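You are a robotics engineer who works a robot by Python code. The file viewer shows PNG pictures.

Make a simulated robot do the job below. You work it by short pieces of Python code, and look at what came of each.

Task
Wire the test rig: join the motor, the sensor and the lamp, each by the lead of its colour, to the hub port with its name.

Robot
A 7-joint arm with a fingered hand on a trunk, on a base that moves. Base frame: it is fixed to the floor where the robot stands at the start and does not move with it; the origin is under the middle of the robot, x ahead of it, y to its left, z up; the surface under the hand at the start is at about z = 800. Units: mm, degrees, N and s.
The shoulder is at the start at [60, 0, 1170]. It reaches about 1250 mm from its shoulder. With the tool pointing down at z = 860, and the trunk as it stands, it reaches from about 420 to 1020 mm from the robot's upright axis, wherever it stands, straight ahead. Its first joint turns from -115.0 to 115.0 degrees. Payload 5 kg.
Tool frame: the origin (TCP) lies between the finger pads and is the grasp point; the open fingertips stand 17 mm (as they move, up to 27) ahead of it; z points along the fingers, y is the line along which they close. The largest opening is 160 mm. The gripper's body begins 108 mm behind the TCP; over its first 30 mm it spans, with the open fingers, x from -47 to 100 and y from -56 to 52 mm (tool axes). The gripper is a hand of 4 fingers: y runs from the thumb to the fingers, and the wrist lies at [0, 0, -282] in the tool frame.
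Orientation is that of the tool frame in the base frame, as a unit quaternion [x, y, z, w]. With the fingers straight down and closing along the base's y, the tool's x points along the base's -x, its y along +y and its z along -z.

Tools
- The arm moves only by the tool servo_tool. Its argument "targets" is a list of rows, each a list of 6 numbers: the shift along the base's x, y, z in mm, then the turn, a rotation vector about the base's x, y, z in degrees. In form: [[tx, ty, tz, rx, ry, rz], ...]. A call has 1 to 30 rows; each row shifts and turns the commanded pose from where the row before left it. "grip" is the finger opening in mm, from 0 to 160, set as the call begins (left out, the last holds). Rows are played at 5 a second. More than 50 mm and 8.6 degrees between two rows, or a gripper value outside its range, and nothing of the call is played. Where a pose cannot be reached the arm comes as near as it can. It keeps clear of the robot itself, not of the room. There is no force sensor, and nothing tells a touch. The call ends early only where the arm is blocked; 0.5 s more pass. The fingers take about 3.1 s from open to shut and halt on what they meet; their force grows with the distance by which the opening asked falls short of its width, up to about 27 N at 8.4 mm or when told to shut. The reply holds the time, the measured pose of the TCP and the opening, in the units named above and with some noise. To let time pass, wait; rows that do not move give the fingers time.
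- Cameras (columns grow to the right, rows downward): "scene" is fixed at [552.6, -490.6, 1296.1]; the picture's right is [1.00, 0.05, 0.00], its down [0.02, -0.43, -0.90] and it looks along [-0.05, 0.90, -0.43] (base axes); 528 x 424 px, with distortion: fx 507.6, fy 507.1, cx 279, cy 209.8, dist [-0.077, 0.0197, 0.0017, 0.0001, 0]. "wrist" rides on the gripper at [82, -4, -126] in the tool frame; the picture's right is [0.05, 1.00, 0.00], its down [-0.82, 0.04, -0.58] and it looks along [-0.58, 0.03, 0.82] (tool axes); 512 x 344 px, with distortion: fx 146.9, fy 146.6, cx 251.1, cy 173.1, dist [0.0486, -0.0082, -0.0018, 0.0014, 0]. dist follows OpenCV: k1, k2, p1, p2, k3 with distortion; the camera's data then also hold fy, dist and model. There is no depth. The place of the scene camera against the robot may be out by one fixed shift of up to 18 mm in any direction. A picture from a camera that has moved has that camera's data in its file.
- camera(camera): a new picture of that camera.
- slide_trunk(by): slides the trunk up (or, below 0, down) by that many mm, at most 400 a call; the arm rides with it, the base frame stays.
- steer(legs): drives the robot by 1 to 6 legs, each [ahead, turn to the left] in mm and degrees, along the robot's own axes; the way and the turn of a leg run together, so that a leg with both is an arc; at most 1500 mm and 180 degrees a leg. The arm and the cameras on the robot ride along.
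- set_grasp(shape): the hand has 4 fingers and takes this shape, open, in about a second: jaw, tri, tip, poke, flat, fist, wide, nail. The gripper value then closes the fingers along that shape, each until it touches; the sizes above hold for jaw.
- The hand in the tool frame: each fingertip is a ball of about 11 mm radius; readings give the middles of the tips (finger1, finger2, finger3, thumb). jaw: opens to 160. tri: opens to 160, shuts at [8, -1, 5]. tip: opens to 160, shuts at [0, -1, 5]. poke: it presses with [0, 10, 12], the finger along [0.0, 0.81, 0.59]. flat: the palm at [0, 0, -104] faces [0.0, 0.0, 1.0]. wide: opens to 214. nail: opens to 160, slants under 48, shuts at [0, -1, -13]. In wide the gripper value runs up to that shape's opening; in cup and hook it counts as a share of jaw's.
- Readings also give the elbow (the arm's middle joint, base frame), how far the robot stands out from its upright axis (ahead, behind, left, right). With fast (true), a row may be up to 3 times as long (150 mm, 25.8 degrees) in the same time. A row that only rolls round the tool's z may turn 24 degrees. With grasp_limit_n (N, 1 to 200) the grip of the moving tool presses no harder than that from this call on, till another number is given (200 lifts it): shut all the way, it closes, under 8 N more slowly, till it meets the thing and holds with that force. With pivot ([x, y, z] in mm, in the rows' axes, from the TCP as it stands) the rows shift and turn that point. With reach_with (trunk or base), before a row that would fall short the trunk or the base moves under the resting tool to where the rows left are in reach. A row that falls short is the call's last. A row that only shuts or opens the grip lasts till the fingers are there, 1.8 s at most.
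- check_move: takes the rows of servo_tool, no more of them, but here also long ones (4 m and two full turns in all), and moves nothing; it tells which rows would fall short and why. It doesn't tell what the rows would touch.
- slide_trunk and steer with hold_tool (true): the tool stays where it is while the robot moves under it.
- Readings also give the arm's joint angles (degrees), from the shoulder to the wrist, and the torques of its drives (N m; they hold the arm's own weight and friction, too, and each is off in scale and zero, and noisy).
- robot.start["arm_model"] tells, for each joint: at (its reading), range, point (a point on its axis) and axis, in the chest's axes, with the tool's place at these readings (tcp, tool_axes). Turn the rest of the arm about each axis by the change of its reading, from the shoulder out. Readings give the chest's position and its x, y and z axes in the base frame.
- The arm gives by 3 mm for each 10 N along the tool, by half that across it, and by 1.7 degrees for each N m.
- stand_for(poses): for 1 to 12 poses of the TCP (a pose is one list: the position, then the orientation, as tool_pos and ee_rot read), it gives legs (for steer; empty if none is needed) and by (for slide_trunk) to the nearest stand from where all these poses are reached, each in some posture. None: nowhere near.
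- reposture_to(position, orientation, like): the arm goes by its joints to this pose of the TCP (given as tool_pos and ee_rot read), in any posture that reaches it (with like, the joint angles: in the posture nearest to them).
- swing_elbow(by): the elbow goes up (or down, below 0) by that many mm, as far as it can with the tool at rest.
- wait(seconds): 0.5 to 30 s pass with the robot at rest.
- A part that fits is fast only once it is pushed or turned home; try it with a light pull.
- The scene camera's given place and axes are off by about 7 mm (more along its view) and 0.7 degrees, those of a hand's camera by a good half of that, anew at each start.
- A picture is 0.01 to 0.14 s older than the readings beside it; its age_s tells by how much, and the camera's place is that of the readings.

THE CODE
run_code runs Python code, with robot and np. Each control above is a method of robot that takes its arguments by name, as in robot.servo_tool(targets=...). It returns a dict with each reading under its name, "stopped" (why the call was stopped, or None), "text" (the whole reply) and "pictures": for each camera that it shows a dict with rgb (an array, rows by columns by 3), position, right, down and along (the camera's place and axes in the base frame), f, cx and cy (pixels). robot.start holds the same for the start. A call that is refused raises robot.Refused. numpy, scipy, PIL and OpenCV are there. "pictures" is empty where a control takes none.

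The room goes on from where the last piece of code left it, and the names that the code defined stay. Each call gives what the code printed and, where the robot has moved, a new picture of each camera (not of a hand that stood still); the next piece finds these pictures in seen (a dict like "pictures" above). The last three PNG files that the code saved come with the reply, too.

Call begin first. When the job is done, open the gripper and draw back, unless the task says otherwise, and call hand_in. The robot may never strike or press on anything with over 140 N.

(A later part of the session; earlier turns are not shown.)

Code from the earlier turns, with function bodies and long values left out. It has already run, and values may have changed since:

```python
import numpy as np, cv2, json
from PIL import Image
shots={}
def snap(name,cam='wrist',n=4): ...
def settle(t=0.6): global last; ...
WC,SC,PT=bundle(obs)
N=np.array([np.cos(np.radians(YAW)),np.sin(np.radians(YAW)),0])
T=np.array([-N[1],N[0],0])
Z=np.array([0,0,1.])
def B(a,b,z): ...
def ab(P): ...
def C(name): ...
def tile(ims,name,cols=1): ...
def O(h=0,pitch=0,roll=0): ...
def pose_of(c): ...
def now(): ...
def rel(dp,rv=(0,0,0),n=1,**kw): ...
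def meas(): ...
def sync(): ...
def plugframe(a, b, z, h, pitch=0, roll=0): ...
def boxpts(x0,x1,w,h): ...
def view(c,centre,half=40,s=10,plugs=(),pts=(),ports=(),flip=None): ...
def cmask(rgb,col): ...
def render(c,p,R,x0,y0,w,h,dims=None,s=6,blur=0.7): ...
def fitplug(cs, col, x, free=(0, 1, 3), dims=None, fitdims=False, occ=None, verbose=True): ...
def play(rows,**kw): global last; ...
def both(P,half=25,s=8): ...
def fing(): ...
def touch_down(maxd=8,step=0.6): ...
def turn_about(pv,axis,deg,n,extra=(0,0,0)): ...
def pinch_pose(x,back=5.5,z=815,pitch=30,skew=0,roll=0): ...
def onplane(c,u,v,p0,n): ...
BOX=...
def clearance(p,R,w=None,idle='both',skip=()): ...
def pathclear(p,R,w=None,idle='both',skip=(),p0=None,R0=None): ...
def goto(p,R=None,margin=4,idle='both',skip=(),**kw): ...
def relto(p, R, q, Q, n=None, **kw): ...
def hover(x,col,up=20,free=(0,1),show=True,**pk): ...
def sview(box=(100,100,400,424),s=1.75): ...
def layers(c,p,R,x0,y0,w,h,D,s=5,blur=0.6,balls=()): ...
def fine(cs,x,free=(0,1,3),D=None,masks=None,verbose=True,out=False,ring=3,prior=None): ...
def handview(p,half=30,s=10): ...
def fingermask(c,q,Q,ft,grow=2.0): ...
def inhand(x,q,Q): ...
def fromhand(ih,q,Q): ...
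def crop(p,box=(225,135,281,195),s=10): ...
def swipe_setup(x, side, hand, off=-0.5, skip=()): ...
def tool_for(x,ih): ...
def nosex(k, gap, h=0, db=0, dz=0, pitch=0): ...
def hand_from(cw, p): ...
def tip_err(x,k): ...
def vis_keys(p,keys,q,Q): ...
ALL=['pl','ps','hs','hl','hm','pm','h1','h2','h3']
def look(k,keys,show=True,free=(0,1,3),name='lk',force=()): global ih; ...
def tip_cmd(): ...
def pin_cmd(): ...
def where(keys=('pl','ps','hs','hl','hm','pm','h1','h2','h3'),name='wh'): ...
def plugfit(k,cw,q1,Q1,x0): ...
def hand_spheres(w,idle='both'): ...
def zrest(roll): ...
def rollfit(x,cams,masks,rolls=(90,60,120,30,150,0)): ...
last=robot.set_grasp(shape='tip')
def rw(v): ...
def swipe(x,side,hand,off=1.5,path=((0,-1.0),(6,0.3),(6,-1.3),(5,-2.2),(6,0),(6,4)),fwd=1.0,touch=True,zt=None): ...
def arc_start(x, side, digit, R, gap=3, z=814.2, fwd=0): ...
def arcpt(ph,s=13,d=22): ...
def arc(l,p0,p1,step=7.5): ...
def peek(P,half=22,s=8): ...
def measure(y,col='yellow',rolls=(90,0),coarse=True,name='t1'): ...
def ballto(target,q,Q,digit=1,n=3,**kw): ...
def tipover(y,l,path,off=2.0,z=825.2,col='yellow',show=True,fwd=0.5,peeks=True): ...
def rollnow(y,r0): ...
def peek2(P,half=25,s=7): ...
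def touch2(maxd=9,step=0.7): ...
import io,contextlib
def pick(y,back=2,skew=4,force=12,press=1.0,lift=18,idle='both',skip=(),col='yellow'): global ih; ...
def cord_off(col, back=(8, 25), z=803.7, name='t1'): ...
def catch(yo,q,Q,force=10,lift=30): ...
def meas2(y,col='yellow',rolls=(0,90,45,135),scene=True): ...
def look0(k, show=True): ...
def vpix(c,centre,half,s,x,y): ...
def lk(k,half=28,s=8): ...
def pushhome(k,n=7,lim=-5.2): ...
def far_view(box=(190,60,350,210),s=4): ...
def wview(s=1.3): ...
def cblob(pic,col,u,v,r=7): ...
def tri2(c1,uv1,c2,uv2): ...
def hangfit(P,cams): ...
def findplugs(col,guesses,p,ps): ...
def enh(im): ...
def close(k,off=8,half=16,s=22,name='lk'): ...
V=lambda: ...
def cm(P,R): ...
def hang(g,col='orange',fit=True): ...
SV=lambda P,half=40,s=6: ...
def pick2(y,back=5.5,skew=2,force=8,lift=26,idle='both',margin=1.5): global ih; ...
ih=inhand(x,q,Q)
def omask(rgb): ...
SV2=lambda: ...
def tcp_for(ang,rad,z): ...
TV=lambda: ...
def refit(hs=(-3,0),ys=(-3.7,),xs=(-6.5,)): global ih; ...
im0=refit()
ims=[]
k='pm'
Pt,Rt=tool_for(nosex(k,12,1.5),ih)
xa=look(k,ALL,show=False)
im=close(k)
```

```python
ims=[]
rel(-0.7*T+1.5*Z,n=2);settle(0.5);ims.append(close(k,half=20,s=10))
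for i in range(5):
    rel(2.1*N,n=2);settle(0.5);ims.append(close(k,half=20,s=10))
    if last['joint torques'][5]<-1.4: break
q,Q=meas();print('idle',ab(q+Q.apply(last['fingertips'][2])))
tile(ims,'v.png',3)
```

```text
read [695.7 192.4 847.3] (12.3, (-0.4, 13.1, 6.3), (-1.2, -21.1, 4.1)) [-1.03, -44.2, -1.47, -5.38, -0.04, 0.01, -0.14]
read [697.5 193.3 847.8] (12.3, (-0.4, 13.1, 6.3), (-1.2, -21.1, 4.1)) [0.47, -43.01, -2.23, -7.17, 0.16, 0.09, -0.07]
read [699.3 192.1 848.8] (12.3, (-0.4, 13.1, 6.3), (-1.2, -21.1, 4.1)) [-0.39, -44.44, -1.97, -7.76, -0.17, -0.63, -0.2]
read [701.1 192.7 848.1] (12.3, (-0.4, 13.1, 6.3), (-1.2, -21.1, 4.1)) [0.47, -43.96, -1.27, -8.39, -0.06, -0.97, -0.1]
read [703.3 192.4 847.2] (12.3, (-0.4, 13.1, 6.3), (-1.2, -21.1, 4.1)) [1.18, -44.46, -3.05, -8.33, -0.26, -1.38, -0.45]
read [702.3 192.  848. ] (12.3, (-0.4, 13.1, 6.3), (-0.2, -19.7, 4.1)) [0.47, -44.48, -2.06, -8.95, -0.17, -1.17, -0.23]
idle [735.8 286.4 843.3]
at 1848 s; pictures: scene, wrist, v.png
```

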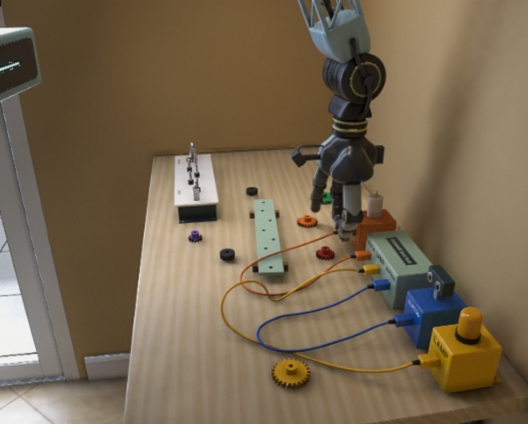

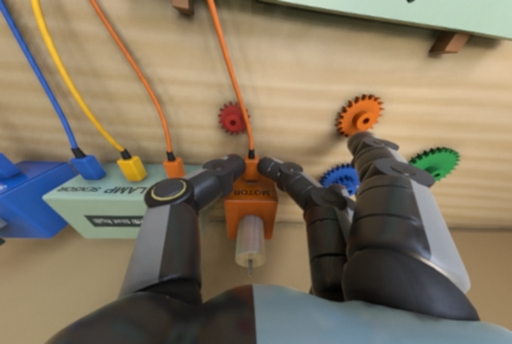

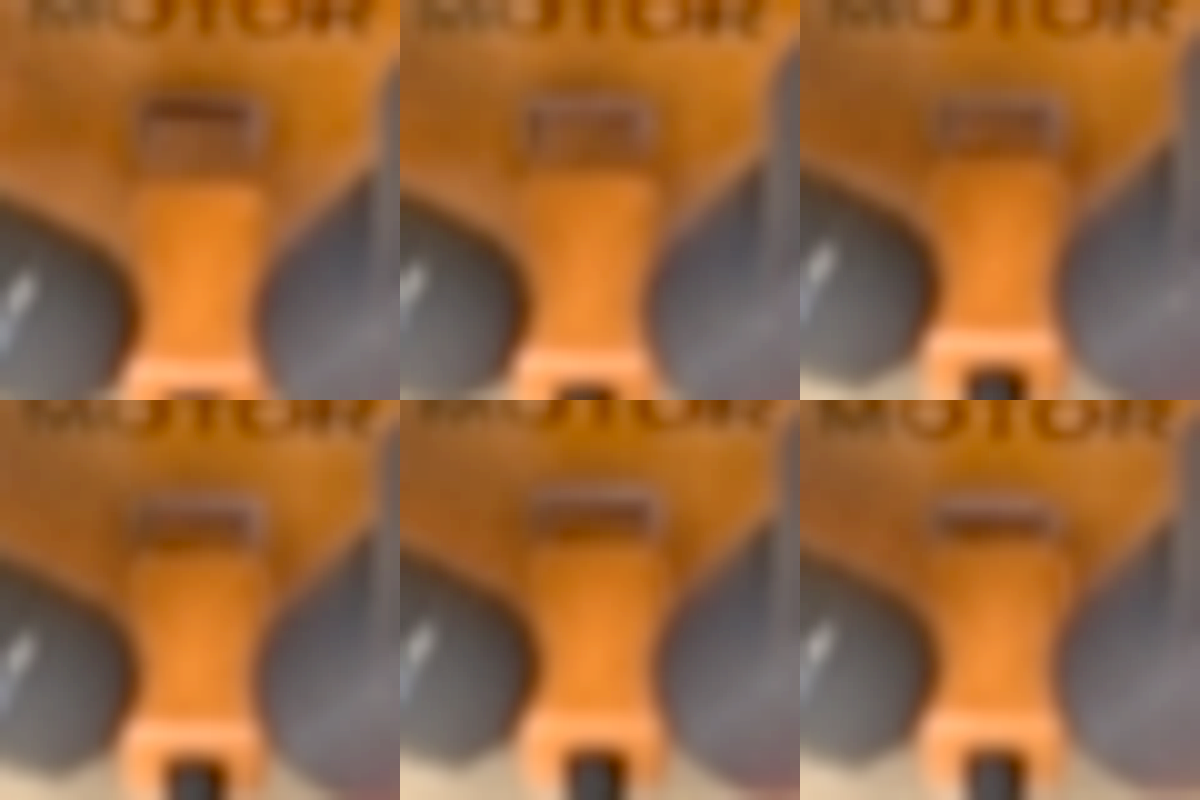

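```python
rel(-2*N-0.6*Z,n=2);settle(0.5);print(last['joint torques'])
rel([0,0,0],grip=20);settle(1.2)
im0=lk(k,half=30,s=8)
for roll in (0,3):
  for h in (0,5,9):
    R=O(h,0,roll)
    for a_ in (682.5,692):
        P=B(a_,ab(PT[k])[1]-1,834.9)-R.apply([0,-1.8,5.2]);print(roll,h,a_,clearance(P,R,w=0,idle='in')[:3],clearance(P,R,w=20,idle='out')[:1])
R=O(5);P=B(682.5,ab(PT[k])[1]-1.5,834.9)-R.apply([0,-1.8,5.2])
goto(B(ab(P)[0],ab(P)[1],847),R,idle='out',margin=1,step=8);settle(0.6)
im1=lk(k,half=30,s=8)
tile([im0,im1],'v.png',3)
```

```text
[-0.22, -43.64, -1.03, -7.21, -0.13, -0.48, -0.21]
read [702.8 193.6 845.6] (19.0, (0.1, 19.9, 5.8), (-0.4, -23.1, 3.3)) [0.51, -42.65, -2.21, -5.96, 0.09, -0.02, -0.02]
0 0 682.5 [(1.1, 'red', 'thumb'), (4.1, 'ogear', 'idleI'), (7.0, 'bgear', 'idleI')] [(1.1, 'red', 'thumb')]
0 0 692 [(0.6, 'bgear', 'idleI'), (3.7, 'red', 'thumb'), (4.1, 'ogear', 'idleI')] [(3.3, 'red', 'thumb')]
0 5 682.5 [(1.1, 'red', 'thumb'), (5.1, 'ogear', 'idleI'), (12.6, 'bgear', 'idleI')] [(1.1, 'red', 'thumb')]
0 5 692 [(4.1, 'ogear', 'idleI'), (4.2, 'red', 'thumb'), (5.0, 'bgear', 'idleI')] [(4.2, 'red', 'thumb')]
0 9 682.5 [(1.2, 'red', 'thumb'), (8.4, 'ogear', 'idleI'), (17.6, 'board', 'idleI')] [(1.2, 'red', 'thumb')]
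0 9 692 [(4.6, 'red', 'thumb'), (5.3, 'ogear', 'idleI'), (9.8, 'bgear', 'idleI')] [(5.0, 'red', 'thumb')]
3 0 682.5 [(0.6, 'red', 'thumb'), (9.2, 'bgear', 'idleI'), (9.2, 'ogear', 'idleI')] [(0.0, 'red', 'thumb')]
3 0 692 [(3.3, 'red', 'thumb'), (3.7, 'bgear', 'idleI'), (9.2, 'ogear', 'idleI')] [(2.4, 'red', 'thumb')]
3 5 682.5 [(0.6, 'red', 'thumb'), (10.0, 'ogear', 'idleI'), (14.3, 'bgear', 'idleI')] [(0.0, 'red', 'thumb')]
3 5 692 [(3.8, 'red', 'thumb'), (7.4, 'bgear', 'idleI'), (9.2, 'ogear', 'idleI')] [(3.4, 'red', 'thumb')]
3 9 682.5 [(0.7, 'red', 'thumb'), (12.6, 'ogear', 'idleI'), (19.4, 'bgear', 'idleI')] [(0.2, 'red', 'thumb')]
3 9 692 [(4.2, 'red', 'thumb'), (10.1, 'ogear', 'idleI'), (11.7, 'bgear', 'idleI')] [(4.2, 'red', 'thumb')]
at [683.1 191.2 847.4] err [0.7 0.4 0.4] [0.1 0.2 0.2] w 19.0 q [-34.2, 58.6, -3.9, 100.0, 9.1, 21.8, -84.5] t 1853.4
read [683.3 190.6 847.3] (19.0, (0.1, 19.9, 5.8), (-0.4, -23.1, 3.3)) [-0.76, -43.54, -1.25, -6.41, -0.01, 0.05, -0.27]
at 1854 s; pictures: scene, wrist, v.png
```

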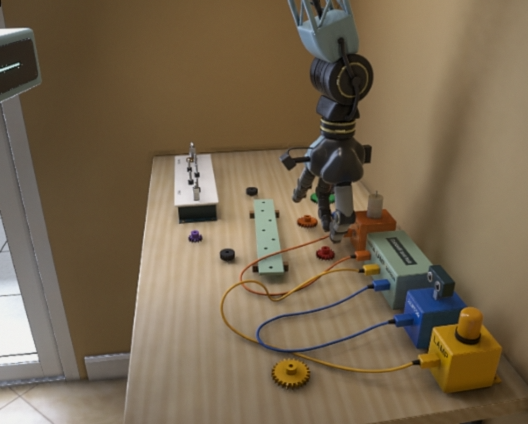

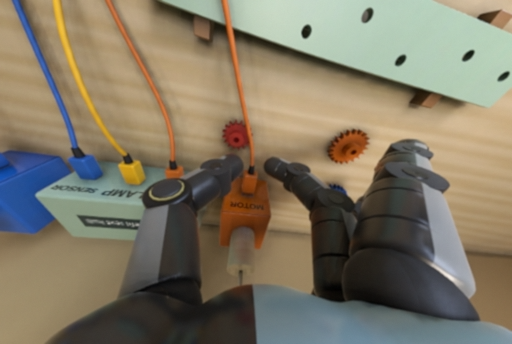

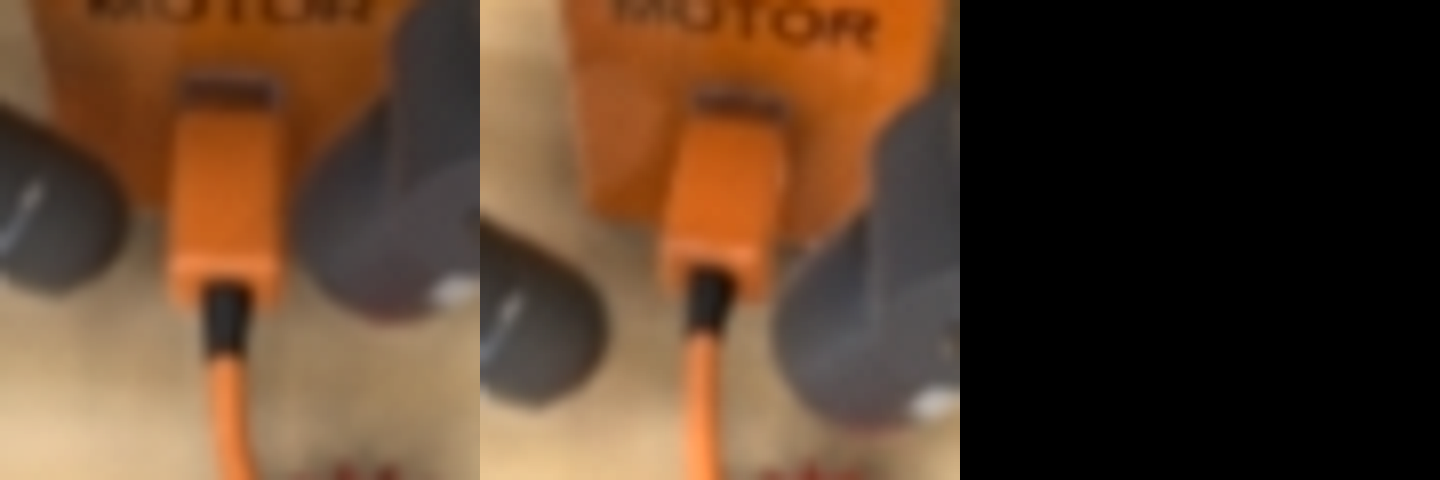

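```python
rel(-1.9*T-0.3*N,n=2);rel(-6.6*Z,n=3);settle(0.5)
im0=lk(k,half=30,s=8)
rel([0,0,0],grip=0,grasp_limit_n=12);settle(1.4)
im1=lk(k,half=30,s=8)
tile([im0,im1],'v.png',3)
```

```text
read [682.4 189.2 841.5] (19.0, (0.1, 19.9, 5.8), (-0.4, -23.1, 3.3)) [-1.11, -42.81, -0.11, -5.54, 0.08, 0.02, -0.16]
read [682.3 189.2 841.5] (0.0, (-0.3, 10.0, 7.1), (-0.2, -13.4, 6.4)) [0.82, -42.03, -1.57, -7.02, -0.11, -0.31, -0.06]
at 1859 s; pictures: scene, wrist, v.png
```

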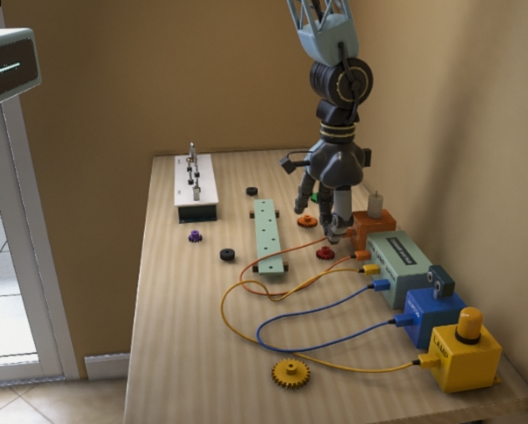

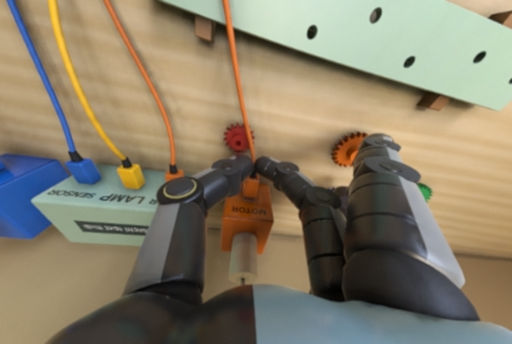

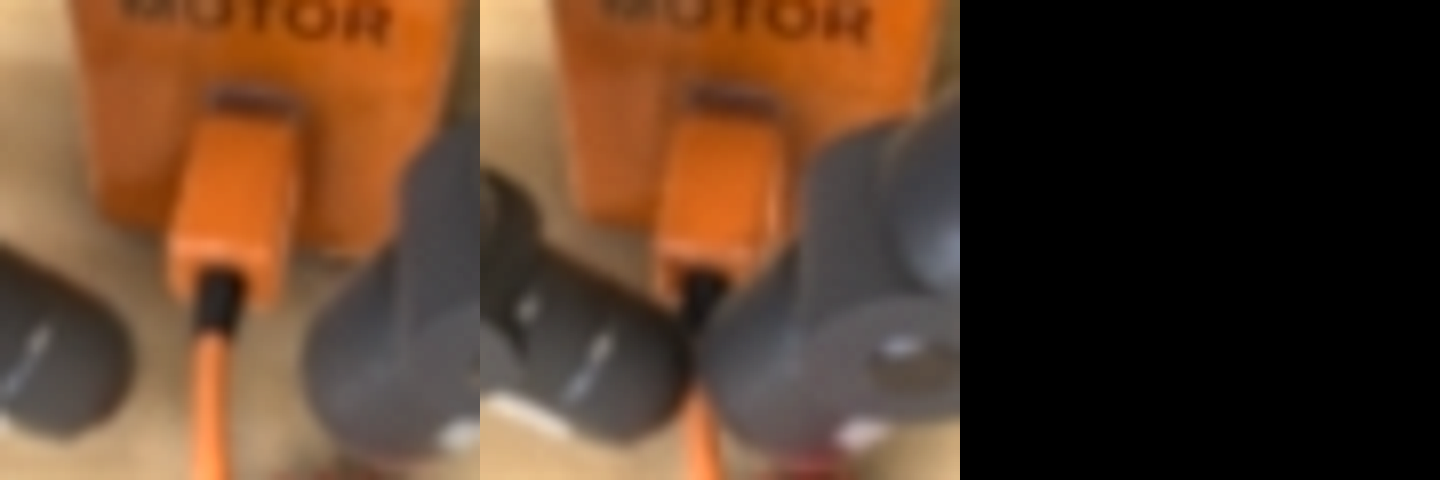

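```python
rel(-0.8*Z)
pushhome(k,n=7,lim=-4.8)
q,Q=meas();print('idle',ab(q+Q.apply(last['fingertips'][2])))
```

```text
read [682.3 187.8 838.8] (0.0, (-0.3, 10.0, 7.1), (-0.2, -13.4, 6.4)) [-0.01, -44.82, -1.61, -8.06, -0.12, -1.14, -0.21]
read [683.6 188.3 839.7] (0.0, (-0.3, 10.0, 7.1), (-0.2, -13.4, 6.4)) [0.28, -45.8, -3.59, -10.78, -0.09, -2.26, 0.08]
read [685.4 189.7 839.4] (0.0, (-0.3, 10.0, 7.1), (-0.2, -13.4, 6.4)) [1.21, -47.66, -3.11, -13.4, -0.23, -2.81, -0.24]
read [686.2 191.2 838.1] (0.0, (-0.3, 10.0, 7.1), (-0.2, -13.4, 6.4)) [3.12, -49.04, -4.82, -14.98, -0.15, -3.45, -0.21]
read [690.3 188.7 839.2] (0.0, (-0.3, 10.0, 7.1), (-0.2, -13.4, 6.4)) [3.03, -47.11, -3.15, -13.48, -0.22, -2.79, -0.07]
read [689.9 189.7 839.8] (0.0, (-0.3, 10.0, 7.1), (-0.2, -13.4, 6.4)) [3.12, -49.77, -4.95, -15.92, -0.32, -3.94, -0.25]
read [691.5 189.7 839.4] (0.0, (0.2, 11.3, 7.2), (-0.2, -13.4, 6.4)) [5.49, -51.36, -7.03, -18.98, -0.36, -4.94, -0.25]
idle [713.  287.1 835.5]
at 1868 s; pictures: scene, wrist, v.png
```

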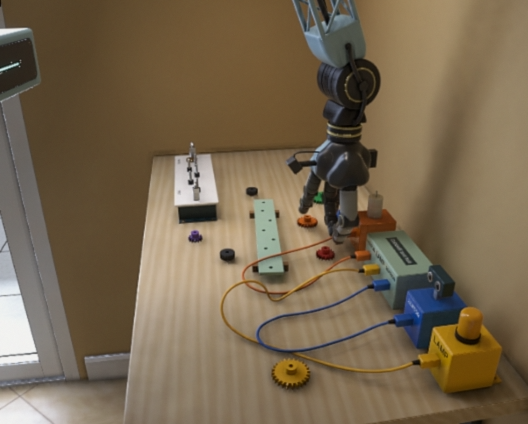

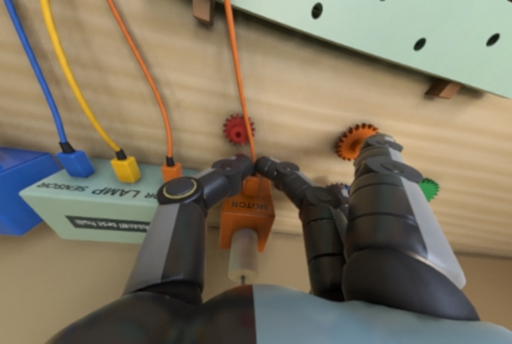

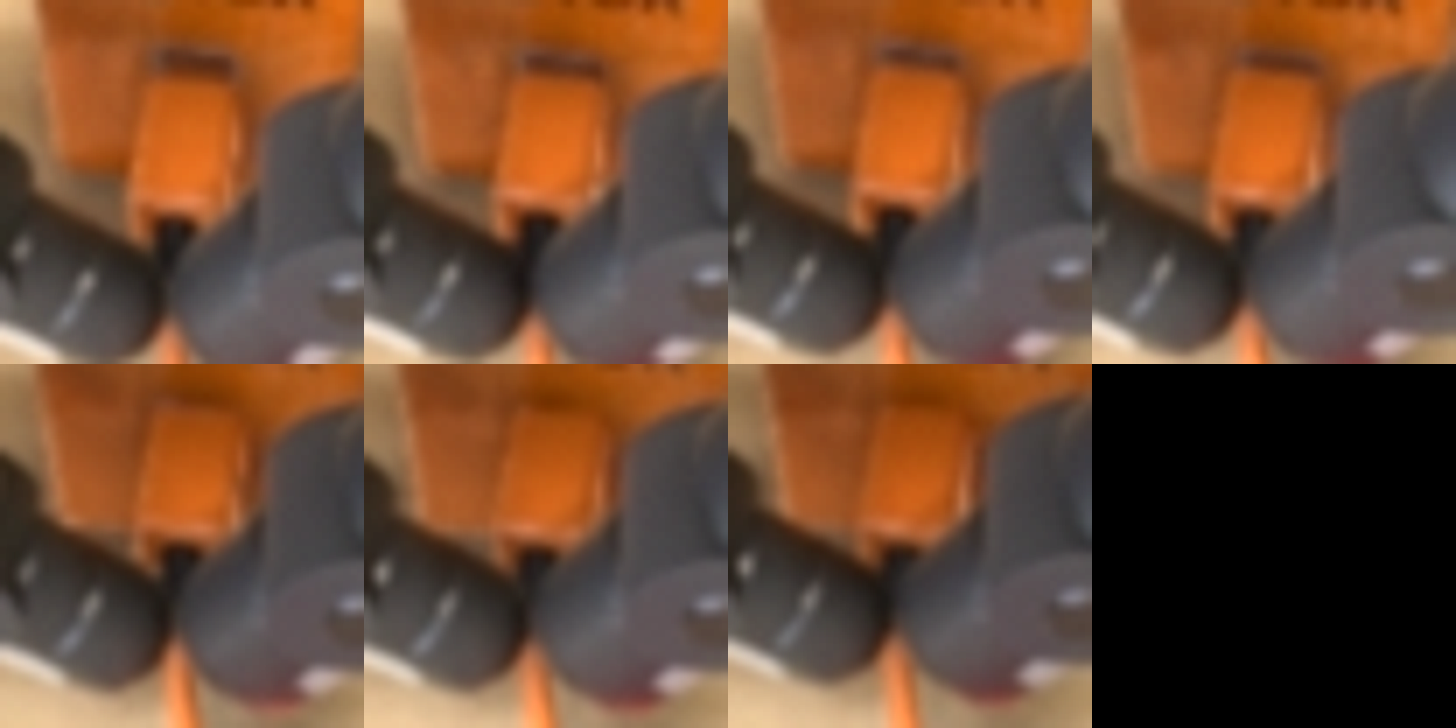

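```python
rel(-6*N,n=2);rel(-4.5*N,n=2);settle(0.5);print(last['joint torques']);rel([0,0,0],grip=22);settle(1.2)
BOX['p_pm']=(702,727,183,198,841.2)
goto(B(684,189,895),O(5),idle='out',skip=('p_pm',),margin=0,step=15);goto(B(600,170,960),O(0),idle='both');goto(B(520,120,1080),O(0),idle='both');settle(0.8)
cs=C(snap('tmps','scene',8))
ims=[view(cs,PT[k_]-15*N,half=24,s=9,plugs=[plugframe(*nosex(k_,-12.5))]) for k_ in ('pm','hm','hl','hs','ps','pl')]
tile(ims,'v.png',3)
tile([Image.fromarray(shots['s0']['rgb']).crop((110,130,528,424)).resize((836,588),Image.BICUBIC),Image.fromarray(shots['tmps']['rgb']).crop((110,130,528,424)).resize((836,588),Image.BICUBIC)],'t.png',2)
```

```text
[-0.18, -43.62, -2.64, -7.52, -0.27, -0.54, -0.04]
at [683.7 188.8 895.5] err [-0.3 -0.2  0.5] [ 0.2 -0.  -0.3] w 22.6 q [-33.9, 53.7, -3.9, 102.1, 7.7, 24.4, -83.1] t 1873.4
at [601.7 170.4 958.9] err [ 1.7  0.4 -1.1] [ 0.2  0.  -0.2] w 22.6 q [-36.1, 42.8, -5.4, 116.7, 10.6, 20.8, -80.6] t 1876.3
at [ 519.9  121.1 1080.9] err [-0.1  1.1  0.9] [-0.1  0.1  0.3] w 22.6 q [-36.8, 23.9, -8.5, 130.3, 7.6, 26.3, -81.3] t 1879.6
at 1880 s; pictures: scene, wrist, v.png, t.png
```

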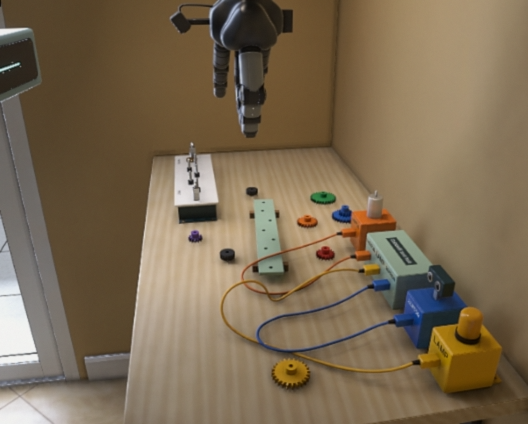

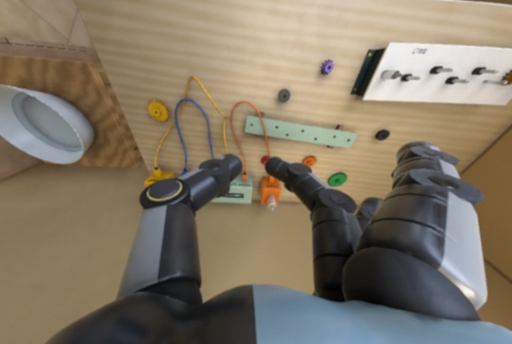

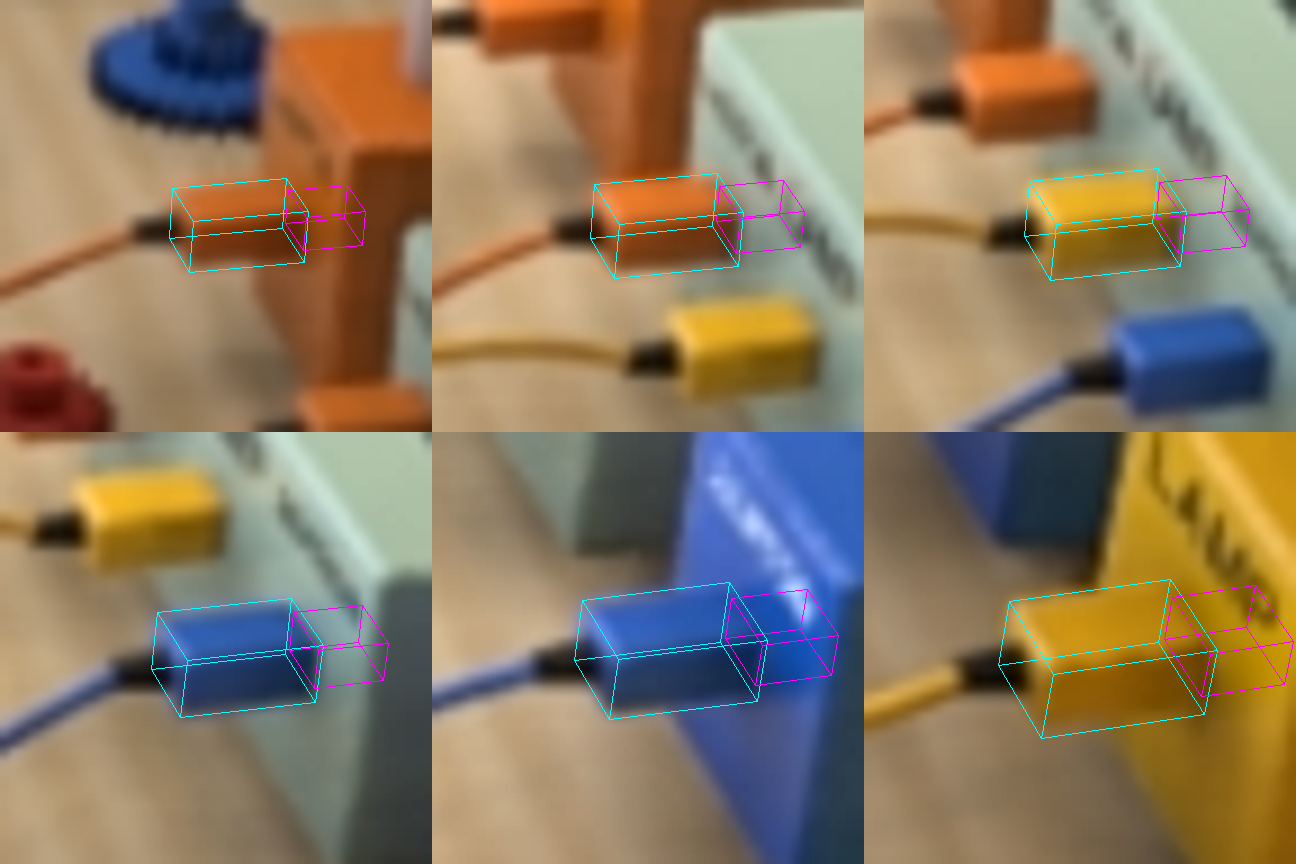

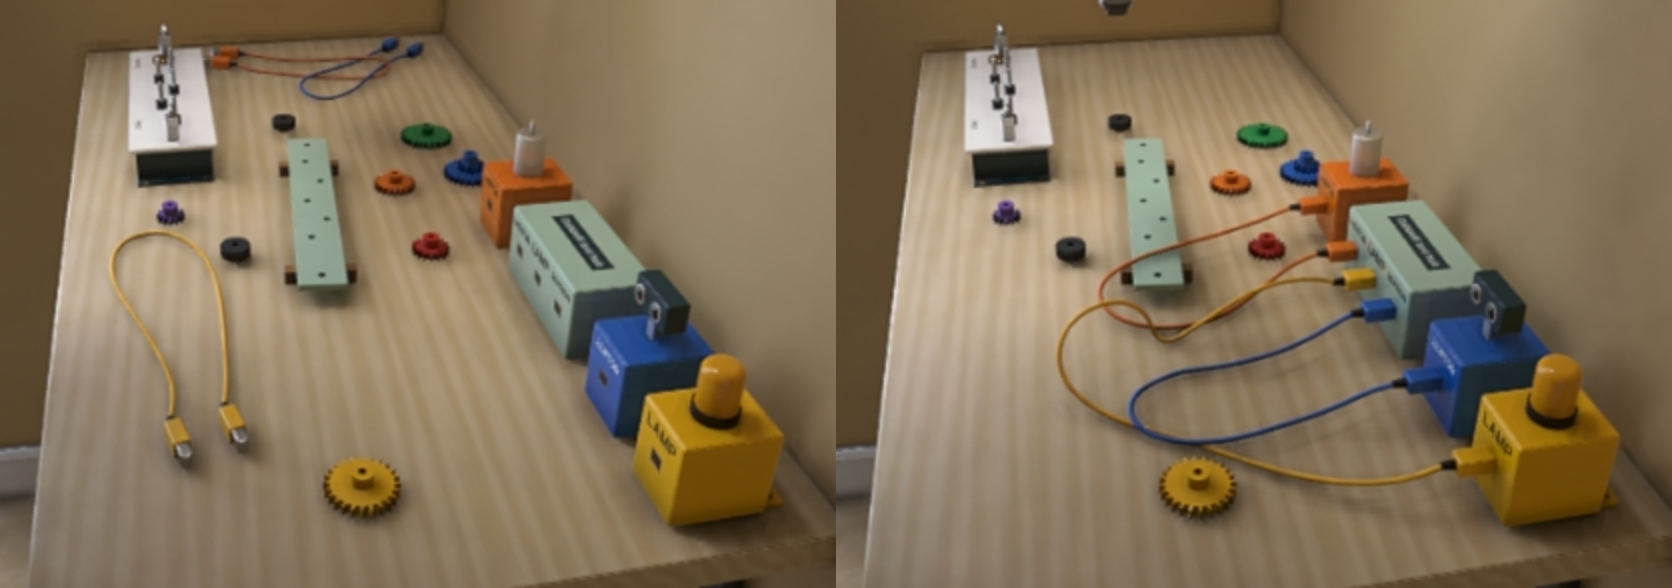

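```python
rel([0,0,0],grip=110);settle(1.5)
goto(B(500,150,1120),O(0),idle='out');settle(8)
cs=C(snap('tmps','scene',10))
for k_ in ('pm','hm','hl','hs','ps','pl'):
    x0=nosex(k_,-12.5);xs=[]
    for d in (-2,0,1):
        x1=x0.copy();x1[0]+=d;xs.append(fine([cs],x1,free=(0,2),verbose=False)[0]-x0[0])
    print(k_,'depth against the flush model',np.round(xs,1))
import cv2
a=shots['s0']['rgb'].astype(np.float32).mean(2);b=shots['tmps']['rgb'].astype(np.float32).mean(2)
for n_,(u,v,r) in dict(ygear=(291,374,14),bk1=(227,255,9),bk2=(252,191,8),purple=(195,236,8),red=(325,252,8),ogear=(307,221,11),bgear=(342,213,10),green=(323,198,13),board=(265,218,16),rig=(196,185,30),dome=(470,325,20),shead=(440,280,14),mcyl=(375,205,12)).items():
    t=a[v-r:v+r,u-r:u+r];m_=cv2.matchTemplate(b[v-r-6:v+r+6,u-r-6:u+r+6],t,cv2.TM_CCOEFF_NORMED);j,i=np.unravel_index(m_.argmax(),m_.shape);print(n_,'shift px',i-6,j-6,'match %.2f'%m_.max())
Image.fromarray(shots['tmps']['rgb']).crop((190,170,528,410)).resize((1352,960),Image.BICUBIC).save('v.png')
```

```text
at [ 500.   150.5 1119.5] err [-0.   0.5 -0.5] [-0.1 -0.1 -0.2] w 107.4 q [-41.8, 18.8, -9.3, 131.1, 5.7, 30.3, -74.8] t 1885.3
pm depth against the flush model [0.3 0.2 0.1]
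hm depth against the flush model [-0.6 -0.4 -0.5]
hl depth against the flush model [-0.8 -0.7 -0.8]
hs depth against the flush model [-0.1 -0.1 -0.1]
ps depth against the flush model [-0.1 -0.1 -0.2]
pl depth against the flush model [-1.1 -1.1 -1.1]
ygear shift px 1 0 match 0.92
bk1 shift px 0 0 match 0.99
bk2 shift px 0 0 match 1.00
purple shift px 0 0 match 1.00
red shift px 0 0 match 0.99
ogear shift px 0 0 match 0.98
bgear shift px 0 0 match 0.99
green shift px 0 0 match 0.94
board shift px 0 0 match 0.95
rig shift px 0 0 match 0.99
dome shift px 0 0 match 0.99
shead shift px 0 0 match 0.99
mcyl shift px -1 0 match 0.78
at 1893 s; pictures: scene, wrist, v.png
```

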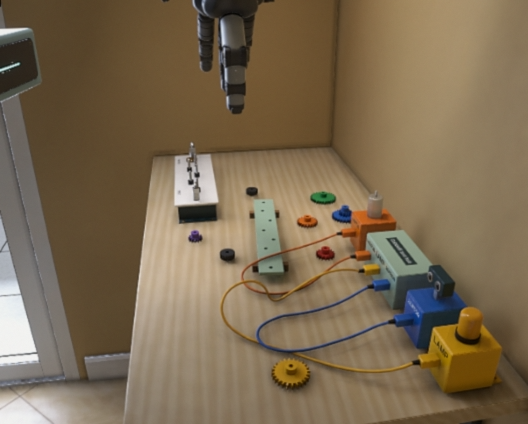

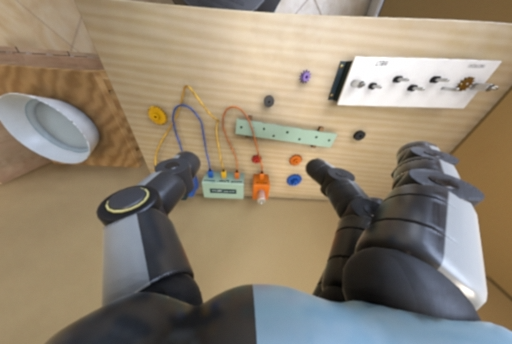

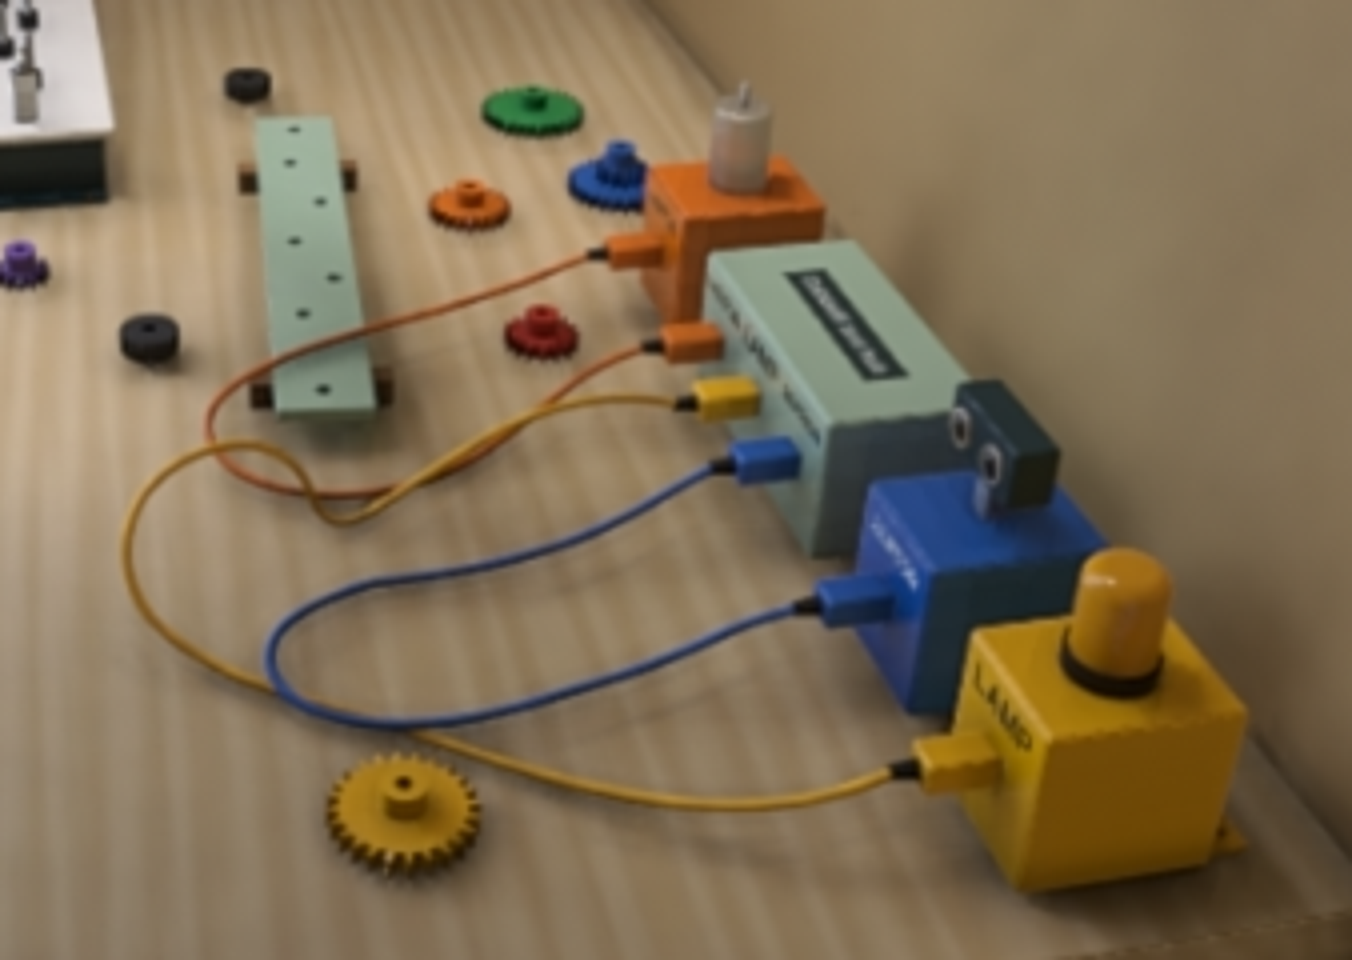

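Request:
hand_in()

```text
Handed in.
```

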